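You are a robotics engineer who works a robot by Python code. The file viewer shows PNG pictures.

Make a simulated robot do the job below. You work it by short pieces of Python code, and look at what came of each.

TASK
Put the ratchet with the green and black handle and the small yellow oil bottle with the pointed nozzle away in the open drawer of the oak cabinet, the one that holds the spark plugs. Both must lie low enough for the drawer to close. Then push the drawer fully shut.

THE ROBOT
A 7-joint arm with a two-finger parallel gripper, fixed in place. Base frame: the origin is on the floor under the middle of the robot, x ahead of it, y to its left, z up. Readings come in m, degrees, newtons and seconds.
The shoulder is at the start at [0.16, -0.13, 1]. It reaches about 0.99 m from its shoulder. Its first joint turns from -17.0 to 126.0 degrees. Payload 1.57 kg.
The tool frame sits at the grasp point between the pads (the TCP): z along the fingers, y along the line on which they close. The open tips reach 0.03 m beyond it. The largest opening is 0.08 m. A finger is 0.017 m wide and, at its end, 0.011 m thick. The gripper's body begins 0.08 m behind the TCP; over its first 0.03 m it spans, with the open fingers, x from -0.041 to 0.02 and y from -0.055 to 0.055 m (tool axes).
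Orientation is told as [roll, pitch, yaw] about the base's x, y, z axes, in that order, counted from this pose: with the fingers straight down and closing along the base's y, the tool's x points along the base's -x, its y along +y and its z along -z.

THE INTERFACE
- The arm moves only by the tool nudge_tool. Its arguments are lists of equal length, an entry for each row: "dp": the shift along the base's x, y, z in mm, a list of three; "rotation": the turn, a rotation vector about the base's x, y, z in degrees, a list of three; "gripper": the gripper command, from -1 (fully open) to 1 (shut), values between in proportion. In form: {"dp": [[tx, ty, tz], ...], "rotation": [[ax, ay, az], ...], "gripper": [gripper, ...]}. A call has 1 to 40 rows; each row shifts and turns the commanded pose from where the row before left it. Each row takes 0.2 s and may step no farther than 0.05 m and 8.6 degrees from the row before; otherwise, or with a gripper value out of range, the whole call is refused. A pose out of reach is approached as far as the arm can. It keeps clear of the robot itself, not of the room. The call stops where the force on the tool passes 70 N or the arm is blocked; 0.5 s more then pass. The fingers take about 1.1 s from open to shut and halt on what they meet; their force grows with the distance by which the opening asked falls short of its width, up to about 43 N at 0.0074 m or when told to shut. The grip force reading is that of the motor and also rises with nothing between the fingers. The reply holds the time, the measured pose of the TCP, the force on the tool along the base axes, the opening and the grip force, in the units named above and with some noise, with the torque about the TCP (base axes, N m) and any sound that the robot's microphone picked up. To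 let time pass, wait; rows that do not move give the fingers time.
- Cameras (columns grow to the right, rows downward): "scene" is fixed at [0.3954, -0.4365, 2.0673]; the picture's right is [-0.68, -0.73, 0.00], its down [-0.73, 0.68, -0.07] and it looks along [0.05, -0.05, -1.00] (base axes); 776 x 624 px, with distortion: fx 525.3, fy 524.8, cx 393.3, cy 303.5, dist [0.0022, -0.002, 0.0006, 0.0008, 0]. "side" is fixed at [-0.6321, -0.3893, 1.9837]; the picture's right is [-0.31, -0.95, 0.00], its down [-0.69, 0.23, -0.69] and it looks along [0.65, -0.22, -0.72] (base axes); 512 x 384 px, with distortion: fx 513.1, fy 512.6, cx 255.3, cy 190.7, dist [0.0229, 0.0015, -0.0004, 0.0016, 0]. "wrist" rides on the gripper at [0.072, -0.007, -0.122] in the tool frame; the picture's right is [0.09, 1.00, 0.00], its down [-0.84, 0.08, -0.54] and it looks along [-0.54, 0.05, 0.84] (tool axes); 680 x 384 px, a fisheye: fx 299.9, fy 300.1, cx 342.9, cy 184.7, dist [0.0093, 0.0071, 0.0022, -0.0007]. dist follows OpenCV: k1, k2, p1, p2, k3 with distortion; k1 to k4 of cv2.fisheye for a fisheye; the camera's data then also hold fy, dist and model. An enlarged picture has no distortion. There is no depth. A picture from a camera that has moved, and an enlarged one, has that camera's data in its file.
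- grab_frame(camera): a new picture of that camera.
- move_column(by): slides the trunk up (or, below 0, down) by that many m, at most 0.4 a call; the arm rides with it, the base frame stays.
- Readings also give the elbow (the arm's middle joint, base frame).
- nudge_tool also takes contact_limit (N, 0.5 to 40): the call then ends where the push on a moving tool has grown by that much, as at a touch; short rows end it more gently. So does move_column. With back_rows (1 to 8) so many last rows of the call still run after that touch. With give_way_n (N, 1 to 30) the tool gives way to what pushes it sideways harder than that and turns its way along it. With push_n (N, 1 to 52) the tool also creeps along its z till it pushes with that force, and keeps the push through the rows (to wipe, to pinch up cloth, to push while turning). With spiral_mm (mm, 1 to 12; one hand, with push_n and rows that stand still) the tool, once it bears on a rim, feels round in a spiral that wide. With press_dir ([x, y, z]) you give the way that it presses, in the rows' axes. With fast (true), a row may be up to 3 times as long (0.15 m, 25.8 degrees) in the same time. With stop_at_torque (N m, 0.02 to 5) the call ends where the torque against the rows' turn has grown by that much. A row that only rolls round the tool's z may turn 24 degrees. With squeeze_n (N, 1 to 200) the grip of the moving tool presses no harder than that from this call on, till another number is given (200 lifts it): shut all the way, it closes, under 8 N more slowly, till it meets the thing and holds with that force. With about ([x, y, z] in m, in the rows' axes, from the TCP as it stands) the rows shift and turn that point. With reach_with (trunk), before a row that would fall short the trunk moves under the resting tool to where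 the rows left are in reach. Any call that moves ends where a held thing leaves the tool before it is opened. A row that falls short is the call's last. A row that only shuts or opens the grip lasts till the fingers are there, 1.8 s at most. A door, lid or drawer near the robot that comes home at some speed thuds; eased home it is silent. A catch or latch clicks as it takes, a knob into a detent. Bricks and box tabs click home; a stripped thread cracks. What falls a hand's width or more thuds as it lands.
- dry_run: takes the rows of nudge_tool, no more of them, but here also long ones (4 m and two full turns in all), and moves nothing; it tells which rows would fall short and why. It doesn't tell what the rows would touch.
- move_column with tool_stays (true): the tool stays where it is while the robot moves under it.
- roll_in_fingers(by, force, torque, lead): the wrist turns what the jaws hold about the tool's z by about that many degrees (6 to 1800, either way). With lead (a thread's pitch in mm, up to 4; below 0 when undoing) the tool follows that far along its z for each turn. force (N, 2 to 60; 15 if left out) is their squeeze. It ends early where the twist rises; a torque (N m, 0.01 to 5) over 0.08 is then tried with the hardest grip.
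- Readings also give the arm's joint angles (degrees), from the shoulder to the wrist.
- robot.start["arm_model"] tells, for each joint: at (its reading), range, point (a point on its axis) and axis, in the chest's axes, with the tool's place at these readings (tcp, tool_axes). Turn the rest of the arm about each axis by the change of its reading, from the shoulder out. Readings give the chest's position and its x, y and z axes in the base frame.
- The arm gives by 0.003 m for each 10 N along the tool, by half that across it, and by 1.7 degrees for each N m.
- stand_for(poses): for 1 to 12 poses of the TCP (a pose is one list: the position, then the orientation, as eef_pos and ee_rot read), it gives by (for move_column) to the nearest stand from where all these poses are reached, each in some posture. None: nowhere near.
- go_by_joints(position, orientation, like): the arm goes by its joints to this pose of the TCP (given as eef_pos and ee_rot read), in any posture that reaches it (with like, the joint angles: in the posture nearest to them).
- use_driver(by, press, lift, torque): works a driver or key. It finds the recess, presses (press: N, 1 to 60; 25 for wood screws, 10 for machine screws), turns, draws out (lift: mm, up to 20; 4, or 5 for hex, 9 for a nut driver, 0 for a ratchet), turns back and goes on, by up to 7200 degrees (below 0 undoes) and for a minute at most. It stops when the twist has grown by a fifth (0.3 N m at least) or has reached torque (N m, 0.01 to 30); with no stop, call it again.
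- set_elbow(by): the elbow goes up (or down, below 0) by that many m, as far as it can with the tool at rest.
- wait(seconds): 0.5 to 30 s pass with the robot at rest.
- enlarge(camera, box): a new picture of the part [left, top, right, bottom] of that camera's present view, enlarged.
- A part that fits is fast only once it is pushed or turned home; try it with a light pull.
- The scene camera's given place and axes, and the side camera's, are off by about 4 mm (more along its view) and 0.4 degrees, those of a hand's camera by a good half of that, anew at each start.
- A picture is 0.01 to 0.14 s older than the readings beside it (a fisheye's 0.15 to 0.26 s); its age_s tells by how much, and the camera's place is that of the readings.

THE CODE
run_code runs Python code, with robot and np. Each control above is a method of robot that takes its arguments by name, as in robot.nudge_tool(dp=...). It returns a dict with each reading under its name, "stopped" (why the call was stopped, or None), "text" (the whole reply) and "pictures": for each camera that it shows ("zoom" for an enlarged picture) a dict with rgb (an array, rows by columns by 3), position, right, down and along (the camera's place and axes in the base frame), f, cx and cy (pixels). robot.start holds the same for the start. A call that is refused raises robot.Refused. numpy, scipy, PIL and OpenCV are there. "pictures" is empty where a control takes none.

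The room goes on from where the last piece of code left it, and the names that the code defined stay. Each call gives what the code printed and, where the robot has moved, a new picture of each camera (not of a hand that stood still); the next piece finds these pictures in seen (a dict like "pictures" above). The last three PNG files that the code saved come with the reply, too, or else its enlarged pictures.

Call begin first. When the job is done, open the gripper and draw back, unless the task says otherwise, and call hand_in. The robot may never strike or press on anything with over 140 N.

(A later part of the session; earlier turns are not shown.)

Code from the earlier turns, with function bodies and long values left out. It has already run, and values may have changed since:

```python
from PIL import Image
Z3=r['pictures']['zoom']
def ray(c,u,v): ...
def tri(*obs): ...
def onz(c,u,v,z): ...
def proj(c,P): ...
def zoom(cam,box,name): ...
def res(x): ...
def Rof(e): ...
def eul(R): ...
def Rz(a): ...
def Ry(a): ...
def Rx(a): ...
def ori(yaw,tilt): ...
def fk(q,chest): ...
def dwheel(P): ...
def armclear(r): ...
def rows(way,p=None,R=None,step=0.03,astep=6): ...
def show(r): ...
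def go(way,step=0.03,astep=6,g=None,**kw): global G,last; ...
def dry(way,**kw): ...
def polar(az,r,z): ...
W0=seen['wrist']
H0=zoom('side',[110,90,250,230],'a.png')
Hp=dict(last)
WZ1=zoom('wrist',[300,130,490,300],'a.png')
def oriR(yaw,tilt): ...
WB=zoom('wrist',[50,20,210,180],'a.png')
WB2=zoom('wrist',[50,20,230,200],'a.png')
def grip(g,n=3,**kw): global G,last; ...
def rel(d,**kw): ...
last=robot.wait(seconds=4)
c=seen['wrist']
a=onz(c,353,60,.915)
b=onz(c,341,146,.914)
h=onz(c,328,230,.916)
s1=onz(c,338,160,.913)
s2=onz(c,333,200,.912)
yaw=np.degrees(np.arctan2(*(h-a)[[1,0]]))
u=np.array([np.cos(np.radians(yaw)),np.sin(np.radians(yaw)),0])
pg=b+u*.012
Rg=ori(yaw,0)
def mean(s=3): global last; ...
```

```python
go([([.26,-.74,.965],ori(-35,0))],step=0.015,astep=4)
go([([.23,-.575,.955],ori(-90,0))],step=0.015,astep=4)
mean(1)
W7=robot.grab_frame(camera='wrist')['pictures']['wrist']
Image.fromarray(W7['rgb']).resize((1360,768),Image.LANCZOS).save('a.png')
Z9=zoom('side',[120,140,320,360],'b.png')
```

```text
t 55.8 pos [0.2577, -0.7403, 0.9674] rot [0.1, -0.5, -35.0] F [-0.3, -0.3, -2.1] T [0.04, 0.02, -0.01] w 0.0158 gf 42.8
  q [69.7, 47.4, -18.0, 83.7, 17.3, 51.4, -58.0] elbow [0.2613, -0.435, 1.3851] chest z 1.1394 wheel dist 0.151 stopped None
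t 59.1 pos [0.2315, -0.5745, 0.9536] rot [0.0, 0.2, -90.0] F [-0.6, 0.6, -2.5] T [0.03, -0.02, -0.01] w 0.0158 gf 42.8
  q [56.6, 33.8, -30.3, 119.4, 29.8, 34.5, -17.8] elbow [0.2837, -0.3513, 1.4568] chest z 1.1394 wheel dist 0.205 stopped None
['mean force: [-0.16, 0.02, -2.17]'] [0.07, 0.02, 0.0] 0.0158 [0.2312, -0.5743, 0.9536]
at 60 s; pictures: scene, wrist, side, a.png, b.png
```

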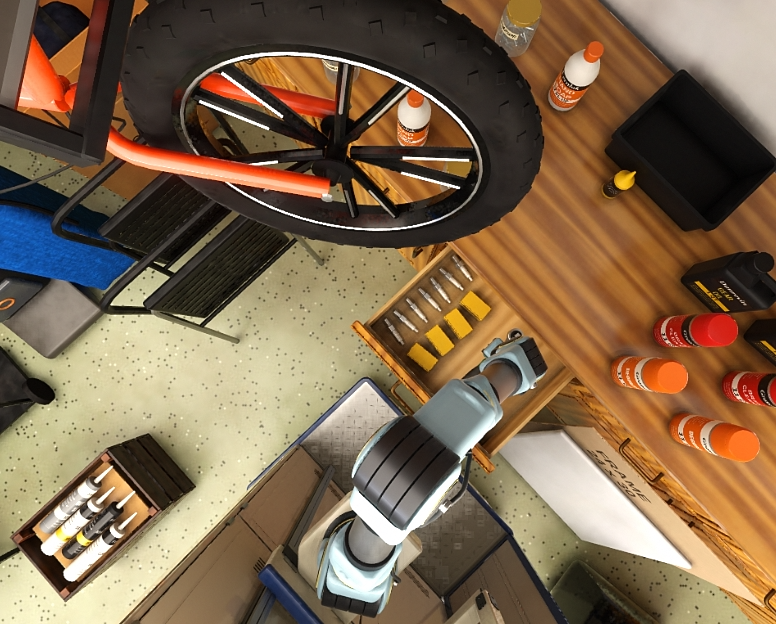

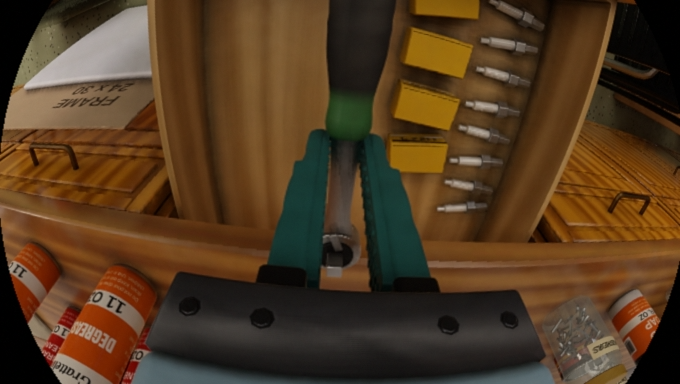

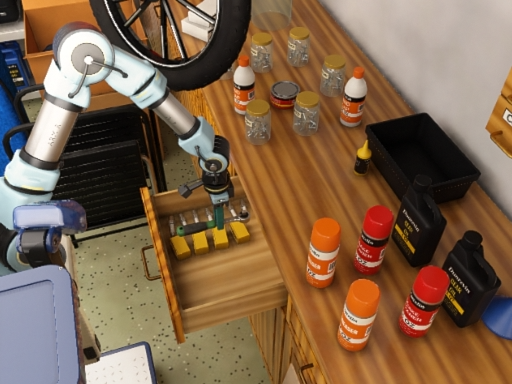

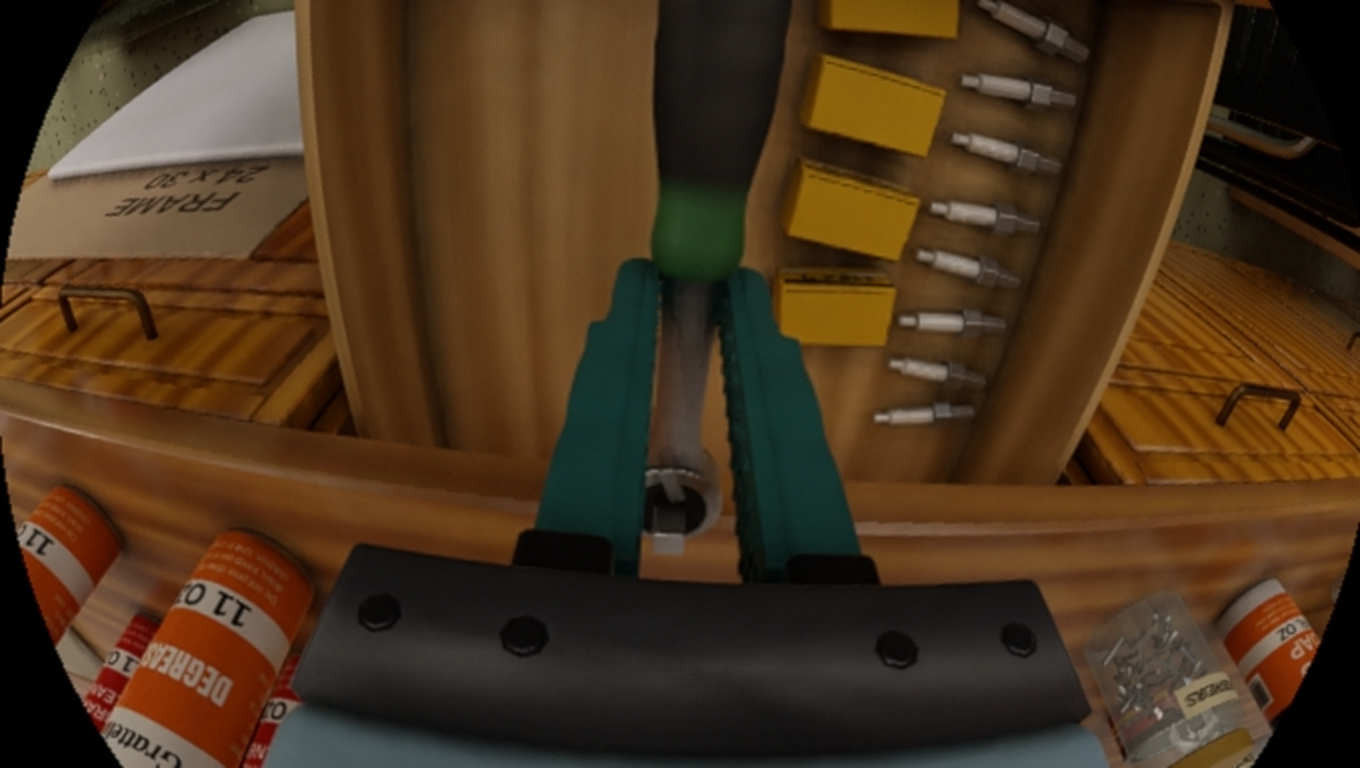

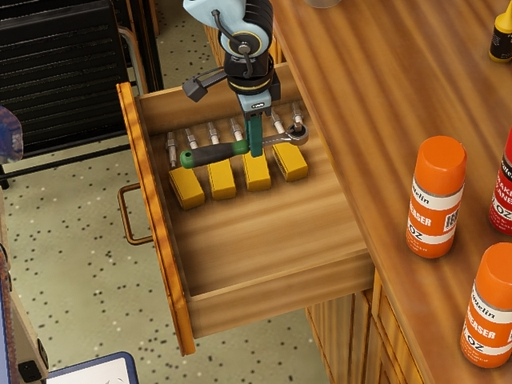

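```python
def w(u,v): return (W7,u/2,v/2)
print('plug1 tip',tri(w(965,80),(Z3,262,245),(W0,446,96)))
print('plug6 tip',tri(w(900,322),(Z3,368,143)),tri(w(890,364),(Z3,391,121)))
print('box1 corner',tri(w(822,56),(W0,398,87)))
for uv in ((822,56),(803,125),(800,165),(785,233),(778,285),(822,26)): print('box edge',onz(*w(*uv),.77))
for uv in ((408,50),(415,250),(445,440),(1095,100),(960,470)): print('floor edge',onz(*w(*uv),.745))
for uv in ((312,50),(330,280),(356,425)): print('wall top',onz(*w(*uv),.845))
for uv in ((500,492),(900,523),(1200,520),(200,455)): print('bench edge',onz(*w(*uv),.901))
for uv in ((500,455),(900,483)): print('bench lower edge', onz(*w(*uv),.871),onz(*w(*uv),.861))
print('front inner',onz(W0,300,10,.85),onz(W0,450,42,.85), onz(Z3,150,238,.85),onz(Z3,415,528,.85))
print('ratchet ends',onz(Z9,181,159,.935),onz(Z9,309,134,.935))
```

```text
plug1 tip (array([ 0.3722, -0.5044,  0.7619]), [0.002, 0.0052, 0.0061])
plug6 tip (array([ 0.3748, -0.6548,  0.7562]), [0.0025, 0.0025]) (array([ 0.3758, -0.6869,  0.7566]), [0.0012, 0.0012])
box1 corner (array([ 0.2831, -0.5073,  0.7943]), [0.0033, 0.0033])
box edge [ 0.292  -0.5076  0.77  ]
box edge [ 0.2877 -0.5444  0.77  ]
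box edge [ 0.2894 -0.5657  0.77  ]
box edge [ 0.2874 -0.6041  0.77  ]
box edge [ 0.2886 -0.6352  0.77  ]
box edge [ 0.2898 -0.4924  0.77  ]
floor edge [ 0.0703 -0.5167  0.745 ]
floor edge [ 0.0673 -0.6397  0.745 ]
floor edge [ 0.0693 -0.7912  0.745 ]
floor edge [ 0.4756 -0.4933  0.745 ]
floor edge [ 0.4714 -0.7863  0.745 ]
wall top [ 0.0713 -0.509   0.845 ]
wall top [ 0.0671 -0.6146  0.845 ]
wall top [ 0.0629 -0.7007  0.845 ]
bench edge [ 0.1627 -0.6807  0.901 ]
bench edge [ 0.3371 -0.6849  0.901 ]
bench edge [ 0.5519 -0.691   0.901 ]
bench edge [-0.0042 -0.6866  0.901 ]
bench lower edge [ 0.1548 -0.6869  0.871 ] [ 0.1514 -0.6959  0.861 ]
bench lower edge [ 0.3467 -0.6878  0.871 ] [ 0.3528 -0.6969  0.861 ]
front inner [ 0.1316 -0.4247  0.85  ] [ 0.3157 -0.422   0.85  ] [ 0.4537 -0.4213  0.85  ] [ 0.083  -0.4184  0.85  ]
ratchet ends [ 0.2413 -0.462   0.935 ] [ 0.2279 -0.6599  0.935 ]
at 60 s; pictures: none, as the robot has not moved
```

```python
Rp=ori(-90,0)
go([([.237,-.568,.93],Rp),([.237,-.568,.81],Rp)],step=0.008,contact_limit=6)
if not last['stopped']: go([([.237,-.568,.76],Rp)],step=0.002,contact_limit=3)
mean(1)
Z9=zoom('side',[120,140,320,360],'b.png')
```

```text
t 66.3 pos [0.2385, -0.5676, 0.8094] rot [-0.1, 0.5, -89.9] F [0.1, 0.0, -1.5] T [0.06, 0.02, 0.01] w 0.0158 gf 43.0
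  q [67.9, 49.9, -14.6, 118.6, 42.0, 16.9, -28.3] elbow [0.2746, -0.443, 1.3699] chest z 1.1394 wheel dist 0.194 stopped None
t 71.9 pos [0.2334, -0.5696, 0.7643] rot [0.0, -0.2, -89.9] F [-0.5, 0.9, -1.4] T [-0.01, 0.0, -0.02] w 0.0158 gf 43.4
  q [72.9, 55.7, -8.9, 116.5, 43.4, 10.7, -30.9] elbow [0.2574, -0.4705, 1.3352] chest z 1.1394 wheel dist 0.198 stopped stopped in row 25: the force on the tool changed by as much as was asked; the commanded pose now lies on the row's line, as far along as the tool got
['mean force: [-0.24, 0.16, -0.42]'] [-0.08, -0.05, 0.02] 0.0158 [0.2335, -0.5698, 0.7643]
at 73 s; pictures: scene, wrist, side, b.png
```

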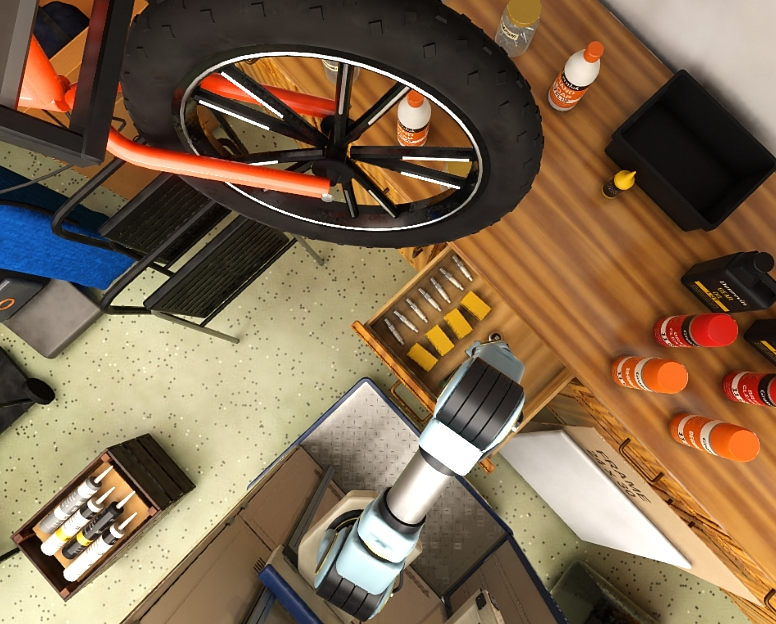

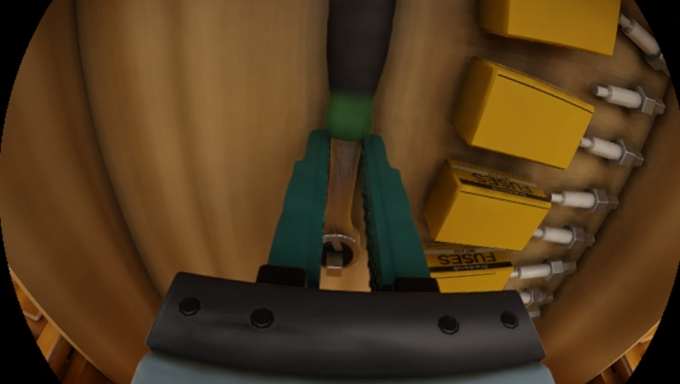

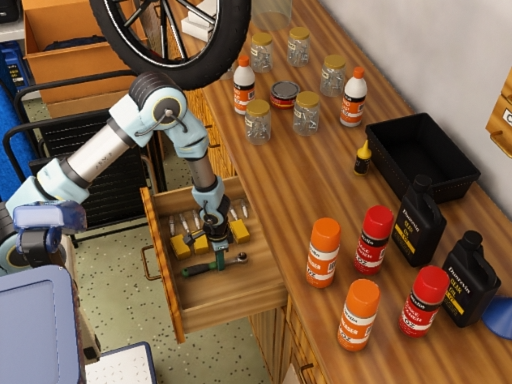

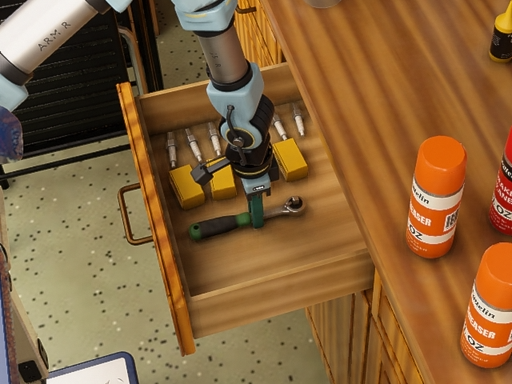

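```python
grip(0.0)
go([([.234,-.569,.82],Rp)],step=0.01)
go([([.234,-.569,.99],Rp)],step=0.025)
grip(-1)
Z9=zoom('side',[120,140,320,360],'b.png')
```

```text
t 74.1 pos [0.2339, -0.5688, 0.764] rot [0.0, -0.2, -89.9] F [-1.1, 0.4, 0.1] T [0.0, 0.0, -0.01] w 0.0397 gf 0.0
  q [72.8, 55.7, -9.0, 116.5, 43.4, 10.7, -30.9] elbow [0.2567, -0.4713, 1.3382] chest z 1.1395 wheel dist 0.198 stopped None
t 75.8 pos [0.2351, -0.5667, 0.82] rot [0.0, -0.2, -89.9] F [0.1, 0.1, 0.0] T [0.02, 0.0, 0.02] w 0.0397 gf 0.1
  q [68.2, 48.5, -14.5, 119.5, 41.0, 16.5, -27.7] elbow [0.2705, -0.4364, 1.3795] chest z 1.1394 wheel dist 0.199 stopped None
t 78.1 pos [0.2333, -0.5724, 0.9898] rot [0.0, -0.2, -89.9] F [0.2, 0.8, -0.2] T [-0.03, -0.02, 0.0] w 0.0397 gf 0.1
  q [53.1, 29.8, -34.0, 119.6, 26.9, 37.8, -15.3] elbow [0.2808, -0.3249, 1.4758] chest z 1.1397 wheel dist 0.203 stopped None
t 79.5 pos [0.2336, -0.5728, 0.9902] rot [-0.1, -0.3, -90.4] F [-0.3, 0.1, 0.2] T [0.06, 0.02, -0.01] w 0.0799 gf 0.0
  q [52.9, 29.9, -34.1, 119.5, 27.0, 37.9, -14.8] elbow [0.2808, -0.3249, 1.4758] chest z 1.1397 wheel dist 0.202 stopped None
at 80 s; pictures: scene, wrist, side, b.png
```

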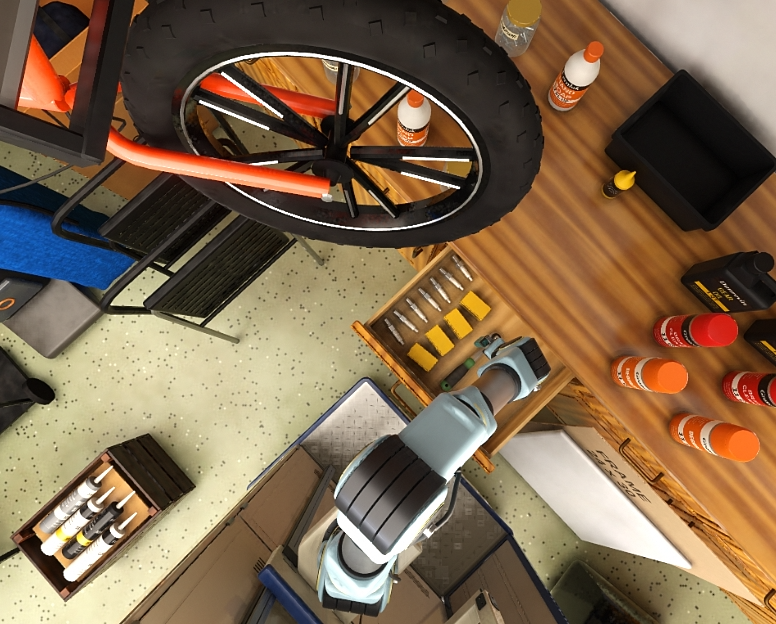

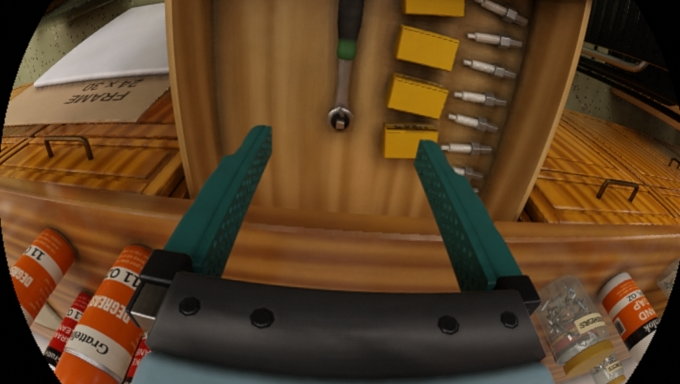

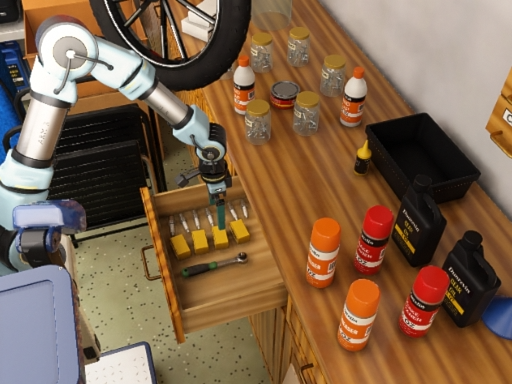

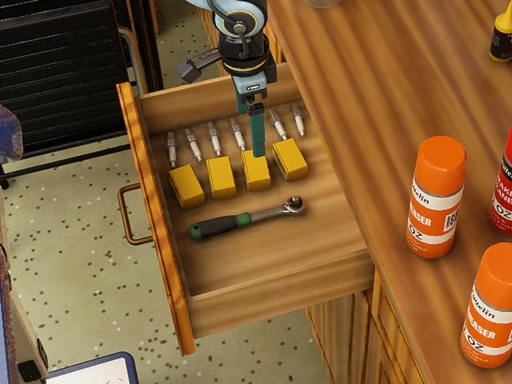

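```python
last=robot.move_column(by=-0.15,tool_stays=True);show(last)
az=-80.4
w1=[(polar(az,.62,1.03),ori(az,20)),(polar(az,.80,1.01),ori(az,48))]
dry(w1+[(polar(az,.85,.97),ori(az,58)),(polar(az,.905,.95),ori(az,60))])
go(w1[:1],step=0.025,astep=5);go(w1[1:],step=0.025,astep=5)
WB3=zoom('wrist',[250,90,450,290],'a.png')
Z9=zoom('side',[230,80,400,230],'b.png')
```

```text
t 82.3 pos [0.2327, -0.5718, 0.9902] rot [-0.1, -0.3, -90.4] F [0.1, -0.3, 0.1] T [0.01, 0.01, 0.02] w 0.0799 gf 0.1
  q [44.0, 16.1, -43.4, 110.3, 12.9, 58.3, -2.6] elbow [0.2416, -0.2428, 1.3709] chest z 0.9901 wheel dist 0.204 stopped None
every row is in reach
t 84.5 pos [0.262, -0.741, 1.0281] rot [0.0, -19.7, -80.3] F [0.7, -0.1, 0.7] T [0.0, -0.01, 0.0] w 0.0799 gf 0.1
  q [55.3, 27.4, -35.9, 88.9, 22.8, 50.2, -16.9] elbow [0.2639, -0.3172, 1.335] chest z 0.9901 wheel dist 0.164 stopped None
t 87.2 pos [0.2936, -0.9187, 1.0119] rot [-0.2, -48.1, -80.0] F [-1.5, 1.0, -0.3] T [0.02, -0.01, 0.02] w 0.0799 gf 0.0
  q [67.6, 41.8, -21.9, 74.0, 37.3, 20.8, -27.4] elbow [0.2588, -0.4097, 1.2655] chest z 0.9901 wheel dist 0.158 stopped None
at 87 s; pictures: scene, wrist, side, a.png, b.png
```

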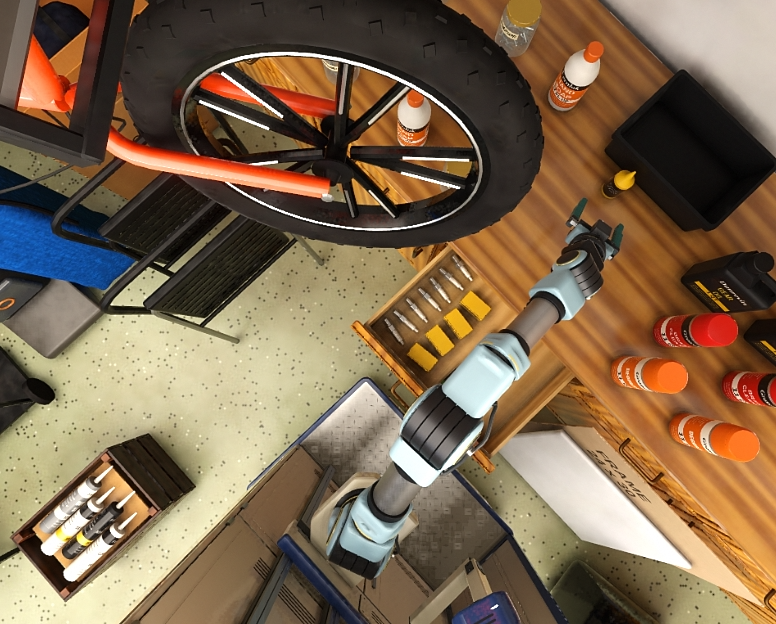

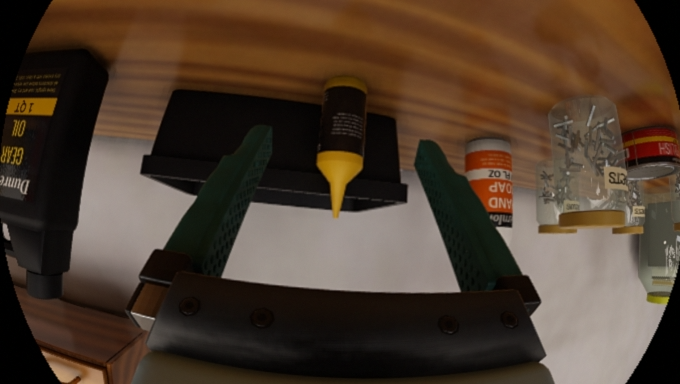

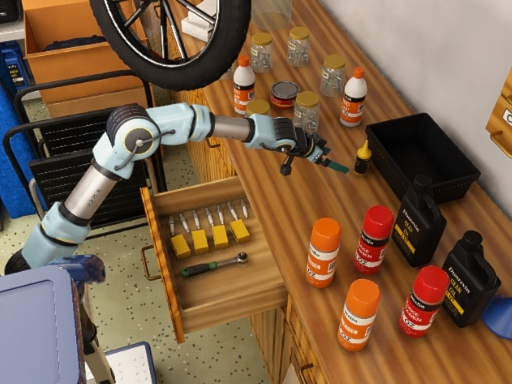

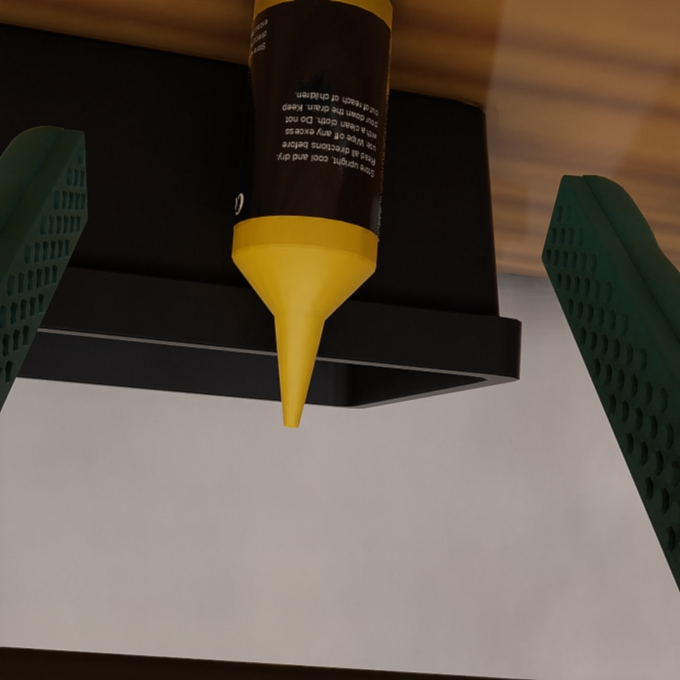

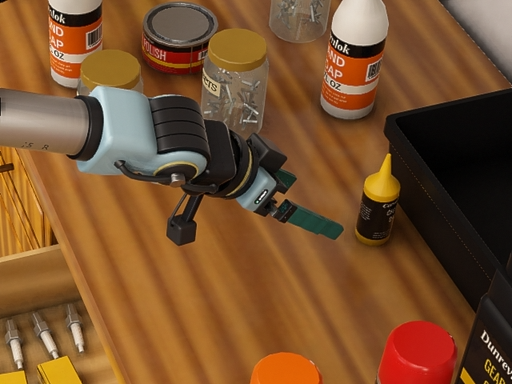

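```python
print('nozzle',tri((WB3,291,426),(WB2,196,410)),tri((WB3,291,426),(WB2,196,410),(WB,199,438),(WZ1,203,582)))
print('shoulder centre',tri((WB3,305,260),(WB2,410,358)))
c=seen['wrist']
print('base front',onz(c,346,76,.901), onz(WB2,638,335,.901), onz(WZ1,200,318,.901))
pn=tri((WB3,291,426),(WB2,196,410))[0]
o=np.array(WB3['position']);dist=np.linalg.norm(np.array([pn[0],pn[1],.97])-o)
a=ray(WB3,232,250)[1];b=ray(WB3,379,262)[1];print('dia',np.arccos(a@b)*dist)
print('bin base',onz(WB3,485,108,.901),onz(WB3,100,42,.901),onz(WB2,476,440,.901),onz(WB2,440,20,.901))
print('bin rim corner',tri((WB3,519,378),(WB2,260,585)))
for z in (.901,.94,.96,.97,.98,.99): print(z,proj(WB3,[pn[0],pn[1],z]))
# camera housing in tool frame, from the first side zoom
p=np.array(Hp['eef_pos']);R=Rof(Hp['ee_rot'])
for uv in ((131,210),(151,189),(177,212),(160,237),(285,358),(307,195)):
    o,d=ray(H0,*uv);ol=R.T@(o-p);dl=R.T@d
    print(uv,[ (ol+dl*(yy-ol[1])/dl[1]).round(3) for yy in (-.046,-.022,-.007,.008)])
```

```text
nozzle (array([ 0.3161, -1.0381,  1.0257]), [0.0007, 0.0007]) (array([ 0.3166, -1.0398,  1.0246]), [0.0015, 0.0003, 0.0017, 0.0018])
shoulder centre (array([ 0.3154, -1.0385,  0.9782]), [0.0021, 0.0021])
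base front [ 0.3122 -1.0174  0.901 ] [ 0.3097 -1.0172  0.901 ] [ 0.314  -1.0198  0.901 ]
dia 0.041951581678673126
bin base [ 0.3922 -1.093   0.901 ] [ 0.2526 -1.0906  0.901 ] [ 0.3874 -1.0923  0.901 ] [ 0.2379 -1.0897  0.901 ]
bin rim corner (array([ 0.4044, -1.0839,  1.0003]), [0.001, 0.001])
0.901 [[320.1823   2.3074]]
0.94 [[310.8831 127.6525]]
0.96 [[305.9465 194.1944]]
0.97 [[303.4337 228.0643]]
0.98 [[300.8906 262.3432]]
0.99 [[298.3166 297.0386]]
(131, 210) [array([ 0.102, -0.046, -0.183]), array([ 0.1  , -0.022, -0.161]), array([ 0.098, -0.007, -0.148]), array([ 0.097,  0.008, -0.134])]
(151, 189) [array([ 0.085, -0.046, -0.197]), array([ 0.082, -0.022, -0.176]), array([ 0.08 , -0.007, -0.162]), array([ 0.078,  0.008, -0.149])]
(177, 212) [array([ 0.07 , -0.046, -0.168]), array([ 0.067, -0.022, -0.146]), array([ 0.065, -0.007, -0.132]), array([ 0.062,  0.008, -0.118])]
(160, 237) [array([ 0.086, -0.046, -0.149]), array([ 0.083, -0.022, -0.126]), array([ 0.081, -0.007, -0.112]), array([ 0.079,  0.008, -0.098])]
(285, 358) [array([ 0.006, -0.046,  0.028]), array([ 0.001, -0.022,  0.057]), array([-0.003, -0.007,  0.075]), array([-0.006,  0.008,  0.092])]
(307, 195) [array([-0.029, -0.046, -0.147]), array([-0.036, -0.022, -0.124]), array([-0.04 , -0.007, -0.11 ]), array([-0.044,  0.008, -0.095])]
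at 87 s; pictures: none, as the robot has not moved
```

```python
az=-80.3;Rb=ori(az,63)
go([(polar(az,.85,.965),Rb)],step=0.012,astep=3,contact_limit=6)
WB4=zoom('wrist',[230,50,470,290],'a.png')
Z9=zoom('side',[260,100,400,215],'b.png')
p=np.array(last['eef_pos']);R=Rof(last['ee_rot'])
print(R.T@(np.array([.3155,-1.0385,.945])-p))
```

```text
t 90.5 pos [0.3044, -0.9678, 0.9631] rot [-0.2, -63.1, -80.3] F [0.1, -0.6, -0.1] T [0.01, -0.01, -0.02] w 0.0799 gf 0.1
  q [87.8, 49.1, 13.3, 74.6, 41.3, -8.7, -49.3] elbow [0.1801, -0.4606, 1.2264] chest z 0.9902 wheel dist 0.216 stopped None
[-0.0162 -0.0007  0.072 ]
at 90 s; pictures: scene, wrist, side, a.png, b.png
```

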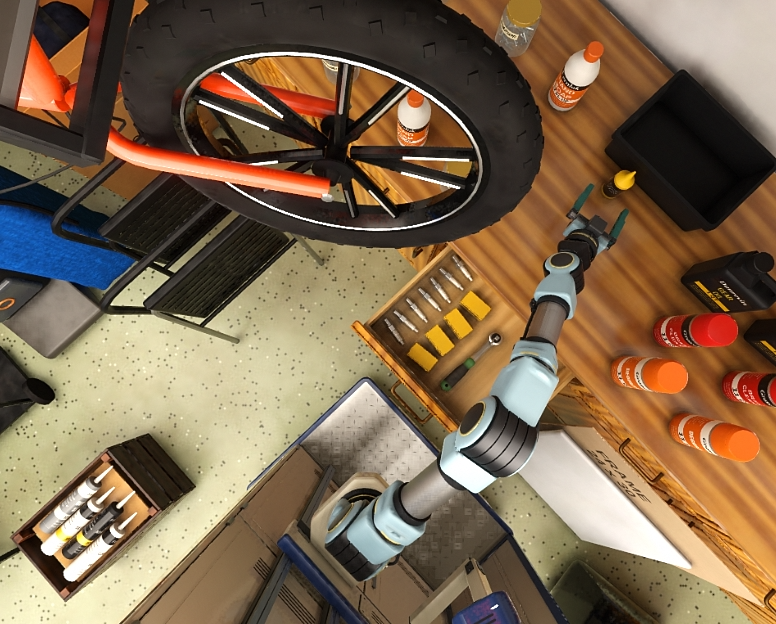

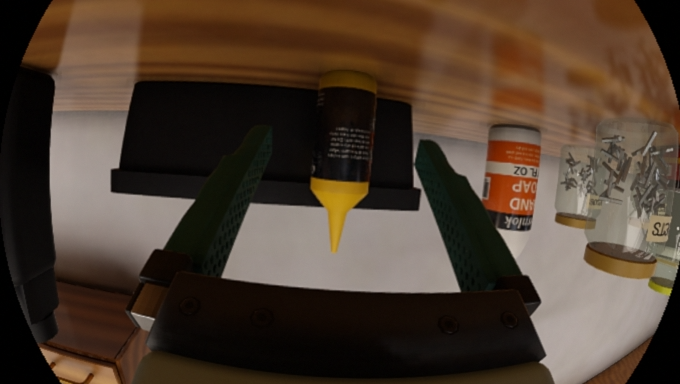

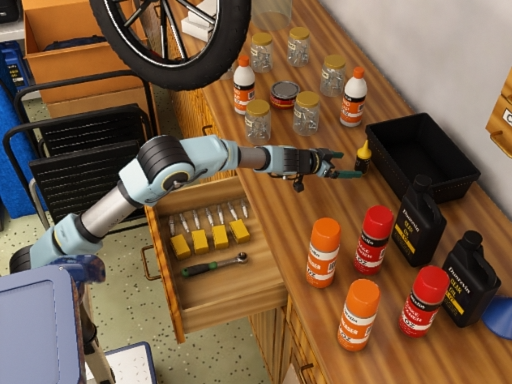

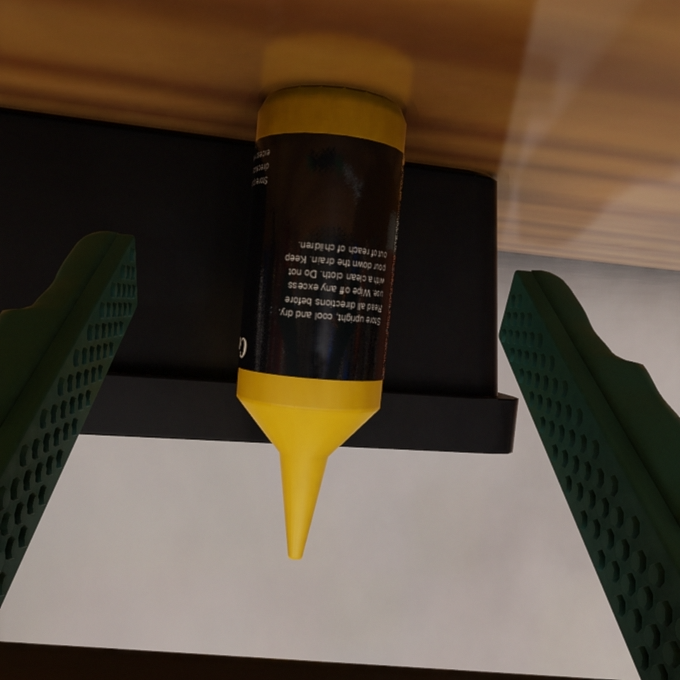

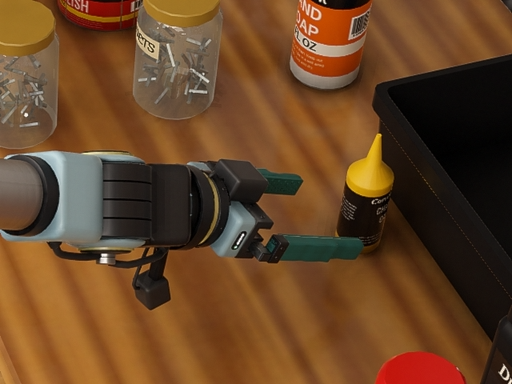

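```python
go([(polar(az,.9095,.952),Rb)],step=0.005,contact_limit=3)
WB5=zoom('wrist',[230,50,470,290],'a.png')
Z9=zoom('side',[290,110,400,200],'b.png')
Z10=zoom('scene',[560,150,680,260],'c.png')
p=np.array(last['eef_pos']);R=Rof(last['ee_rot'])
print(R.T@(np.array([.3155,-1.0385,.945])-p))
```

```text
t 93.5 pos [0.3149, -1.0264, 0.9504] rot [0.0, -63.1, -80.4] F [0.4, 0.3, -0.3] T [-0.01, -0.01, 0.01] w 0.0799 gf 0.1
  q [76.9, 59.5, -7.7, 54.5, 49.4, 4.6, -43.6] elbow [0.2354, -0.4885, 1.1602] chest z 0.9902 wheel dist 0.195 stopped None
[-0.0006 -0.0014  0.0132]
at 94 s; pictures: scene, wrist, side, a.png, b.png, c.png
```

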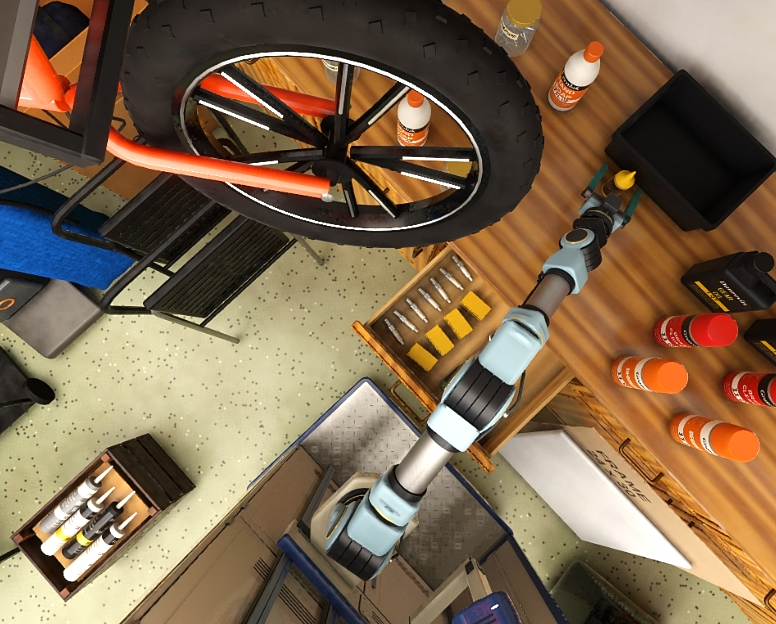

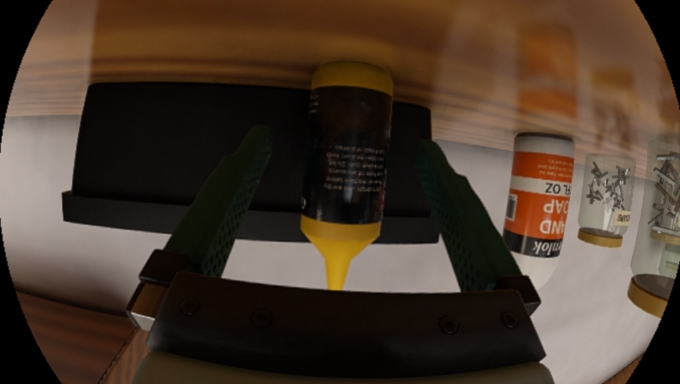

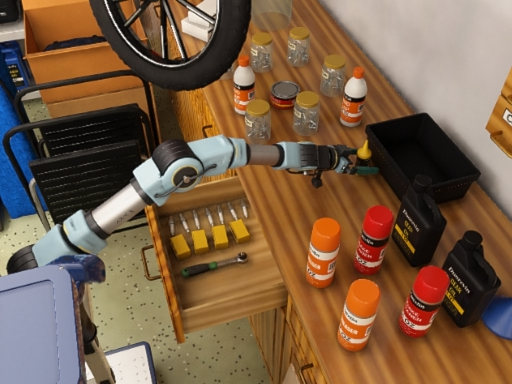

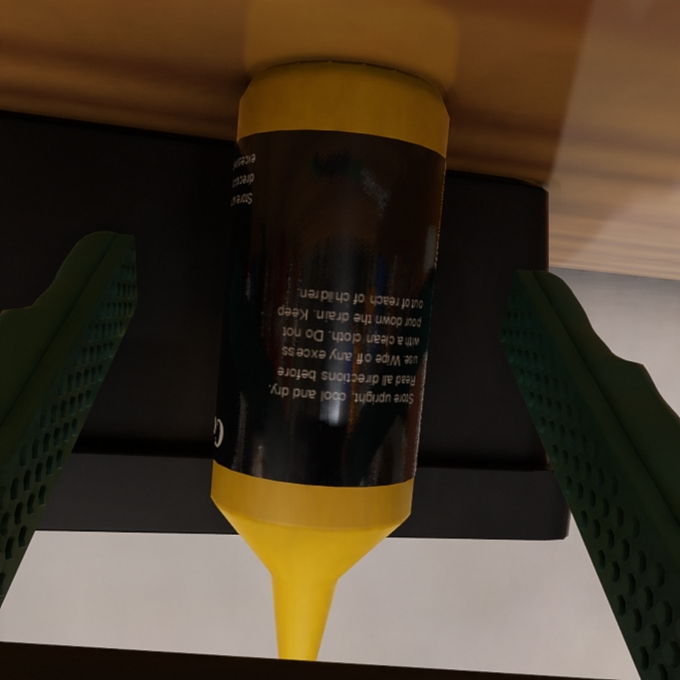

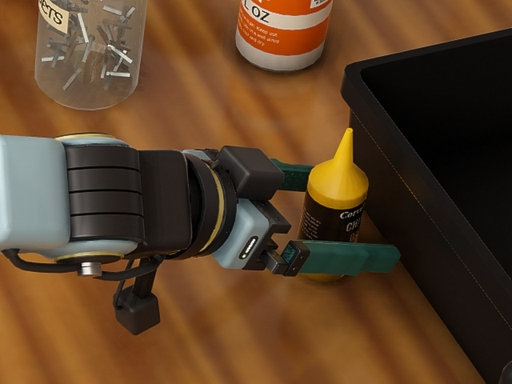

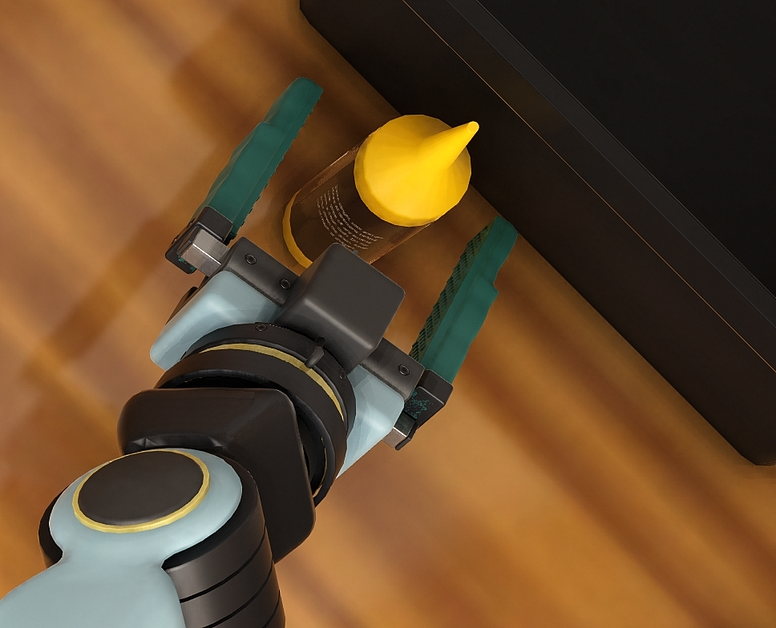

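```python
go([(polar(az,.907,.951)+[.001,0,0],Rb)],step=0.005)
grip(0.0-0.25,n=2)
grip(1,n=6,squeeze_n=16)
Gp=dict(last)
WB6=zoom('wrist',[230,50,470,290],'a.png')
go([(polar(az,.895,.985),Rb)],step=0.005)
mean(2)
WB7=zoom('wrist',[230,50,470,290],'b.png')
Z9=zoom('side',[290,110,400,200],'c.png')
```

```text
t 94.1 pos [0.3117, -1.0243, 0.9516] rot [0.9, -62.7, -81.2] F [-0.5, 0.7, -0.5] T [-0.02, -0.02, -0.02] w 0.0799 gf 0.0
  q [77.3, 58.8, -7.0, 55.5, 49.3, 4.5, -43.8] elbow [0.2354, -0.486, 1.1647] chest z 0.9902 wheel dist 0.196 stopped None
t 95.1 pos [0.3133, -1.0242, 0.9514] rot [0.8, -62.6, -81.1] F [0.3, -0.1, 0.8] T [-0.02, 0.02, -0.02] w 0.0497 gf 0.0
  q [77.1, 59.0, -7.5, 55.2, 49.4, 4.8, -43.5] elbow [0.2363, -0.4871, 1.1648] chest z 0.9902 wheel dist 0.195 stopped None
t 97.8 pos [0.3136, -1.0237, 0.9516] rot [0.8, -62.6, -81.0] F [0.0, 0.7, -0.1] T [-0.03, -0.04, 0.03] w 0.0376 gf 12.7
  q [77.2, 58.9, -7.2, 55.3, 49.2, 4.8, -43.6] elbow [0.2347, -0.4892, 1.1645] chest z 0.9902 wheel dist 0.195 stopped None
t 99.8 pos [0.3075, -1.0125, 0.9844] rot [-0.1, -63.3, -80.0] F [0.8, 0.0, -1.4] T [0.04, 0.02, 0.0] w 0.0376 gf 12.8
  q [77.3, 54.5, -7.0, 59.0, 48.4, 4.8, -43.8] elbow [0.2311, -0.4732, 1.1949] chest z 0.9902 wheel dist 0.188 stopped None
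['mean force: [0.11, -0.15, -1.11]'] [0.02, -0.03, -0.02] 0.0376 [0.3077, -1.013, 0.9848]
at 102 s; pictures: scene, wrist, side, a.png, b.png, c.png
```

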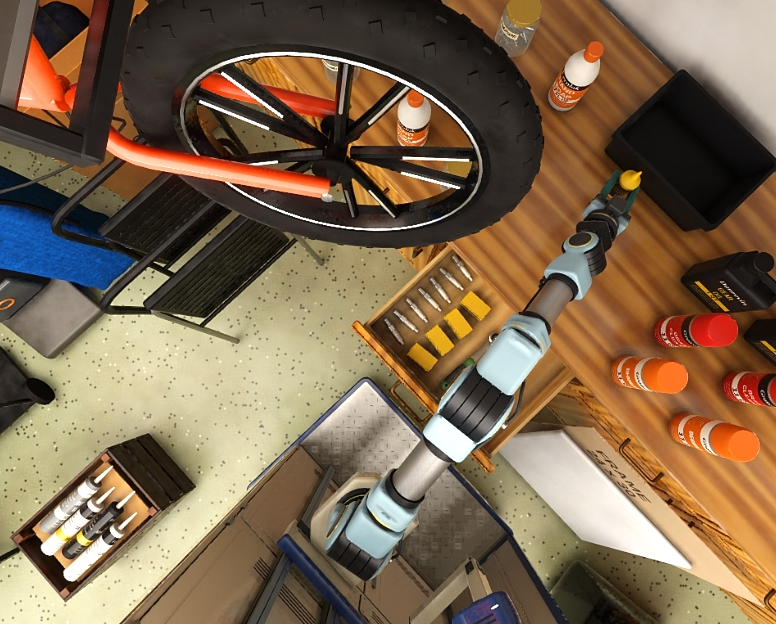

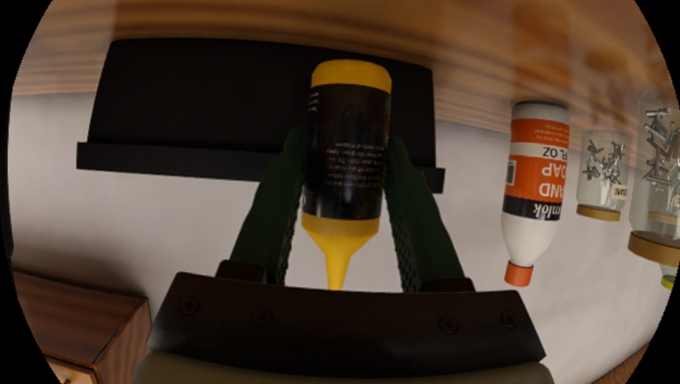

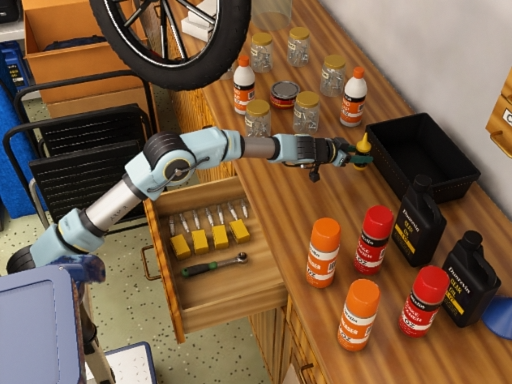

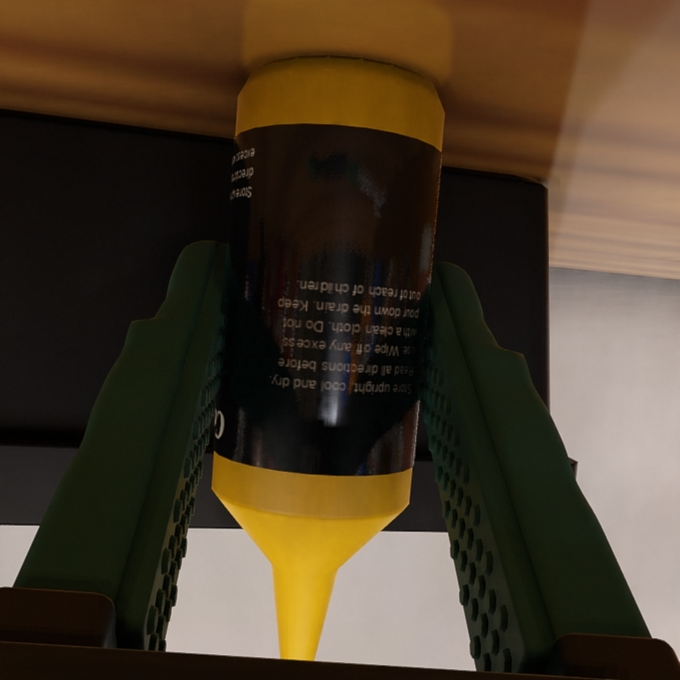

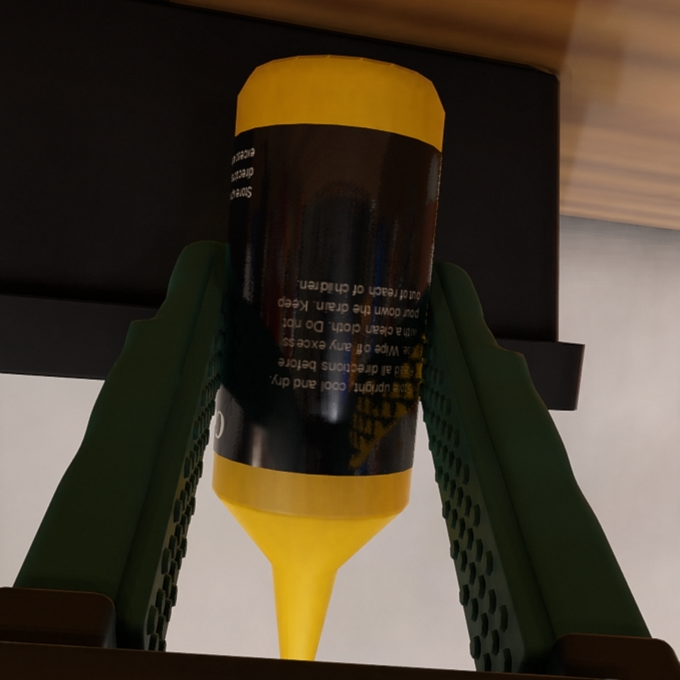

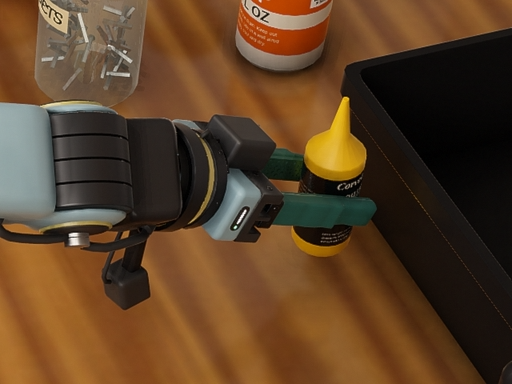

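```python
Rl=ori(-90,-27)
w2=[(polar(az,.78,1.0),ori(az,42)),([.21,-.67,1.0],ori(-85,10)),([.152,-.505,.96],Rl)]
dry(w2+[([.152,-.505,.765],Rl)])
for x in w2:
    go([x],step=0.015,astep=3)
    if last['stopped']: break
WB8=zoom('wrist',[230,50,470,290],'a.png')
Z9=zoom('side',[120,140,320,360],'b.png')
```

```text
every row is in reach
t 103.8 pos [0.2924, -0.8981, 1.0024] rot [0.2, -41.7, -80.4] F [0.6, 0.2, -1.1] T [0.01, -0.03, 0.0] w 0.0376 gf 13.1
  q [63.5, 42.2, -29.1, 74.0, 39.2, 29.1, -26.2] elbow [0.2752, -0.401, 1.2646] chest z 0.9901 wheel dist 0.150 stopped None
t 108.2 pos [0.2124, -0.6699, 1.0003] rot [-0.2, -10.2, -85.0] F [0.3, 1.3, -0.7] T [0.0, -0.03, 0.0] w 0.0376 gf 13.1
  q [51.9, 24.1, -42.9, 99.0, 21.2, 54.1, -17.0] elbow [0.2582, -0.2965, 1.3453] chest z 0.9902 wheel dist 0.209 stopped None
t 111.3 pos [0.1507, -0.5063, 0.9594] rot [-0.2, 27.0, -90.1] F [0.5, 0.5, -0.4] T [-0.01, 0.02, -0.02] w 0.0376 gf 12.4
  q [55.5, 26.2, -45.5, 108.7, 13.0, 79.9, -17.7] elbow [0.2515, -0.3134, 1.3384] chest z 0.9904 wheel dist 0.262 stopped None
at 111 s; pictures: scene, wrist, side, a.png, b.png
```

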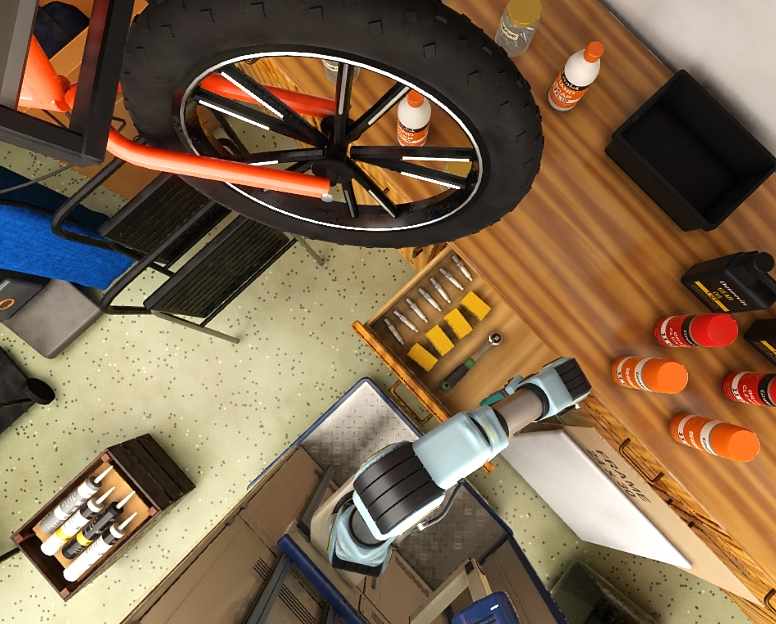

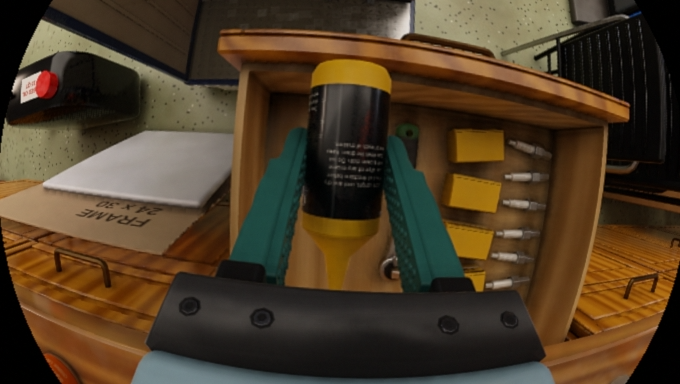

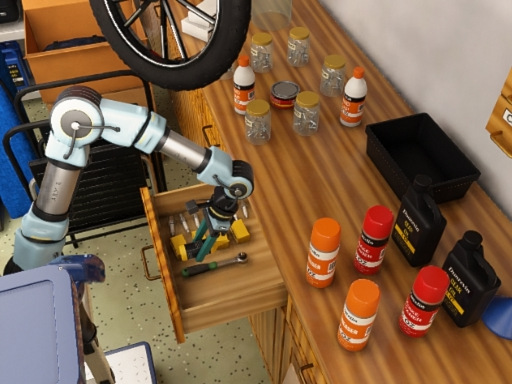

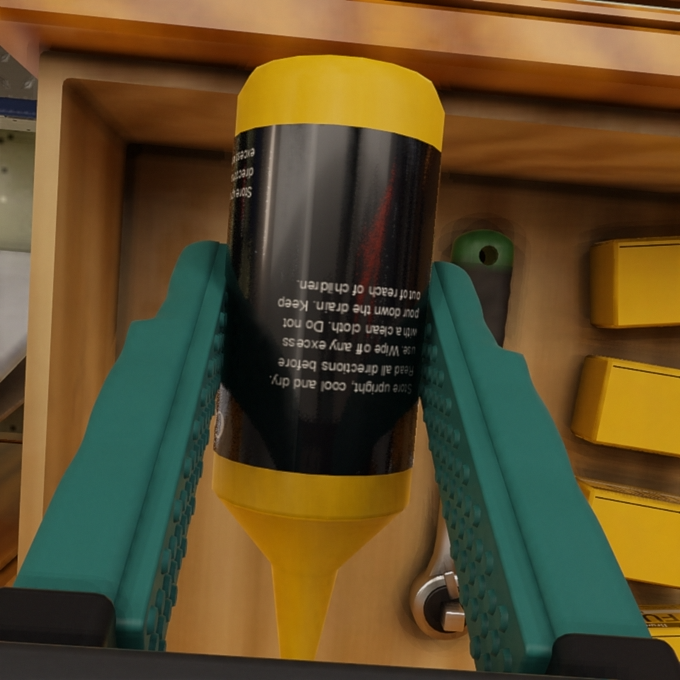

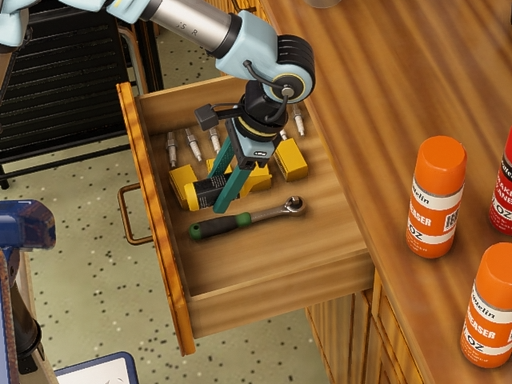

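```python
print('inner front top',onz(WB8,65,79,.84),onz(WB8,600,118,.84),'floor corner',onz(WB8,127,145,.733),onz(WB8,560,185,.733),'handle end',onz(WB8,484,230,.748))
yb=-.507
go([([.15,yb,.85],Rl)],step=0.008,contact_limit=4)
if not last['stopped']: go([([.15,yb,.79],Rl)],step=0.005,contact_limit=4)
Z9=zoom('side',[120,140,320,360],'b.png')
```

```text
inner front top [ 0.0664 -0.4264  0.84  ] [ 0.2477 -0.4221  0.84  ] floor corner [ 0.0644 -0.4253  0.733 ] [ 0.2738 -0.4251  0.733 ] handle end [ 0.2349 -0.4517  0.748 ]
t 116.1 pos [0.1496, -0.5076, 0.8506] rot [-0.1, 26.9, -89.9] F [-0.4, -0.3, -1.4] T [-0.01, 0.0, 0.01] w 0.0376 gf 13.0
  q [60.5, 36.7, -39.8, 113.7, 19.9, 66.1, -22.7] elbow [0.2688, -0.3719, 1.2945] chest z 0.9904 wheel dist 0.244 stopped None
t 119.1 pos [0.1495, -0.5072, 0.7886] rot [0.3, 27.1, -90.0] F [-0.1, 0.5, -0.7] T [-0.01, 0.02, -0.02] w 0.0376 gf 12.9
  q [63.0, 43.7, -36.8, 114.3, 24.7, 60.0, -25.9] elbow [0.278, -0.4101, 1.2593] chest z 0.9902 wheel dist 0.232 stopped None
at 119 s; pictures: scene, wrist, side, b.png
```

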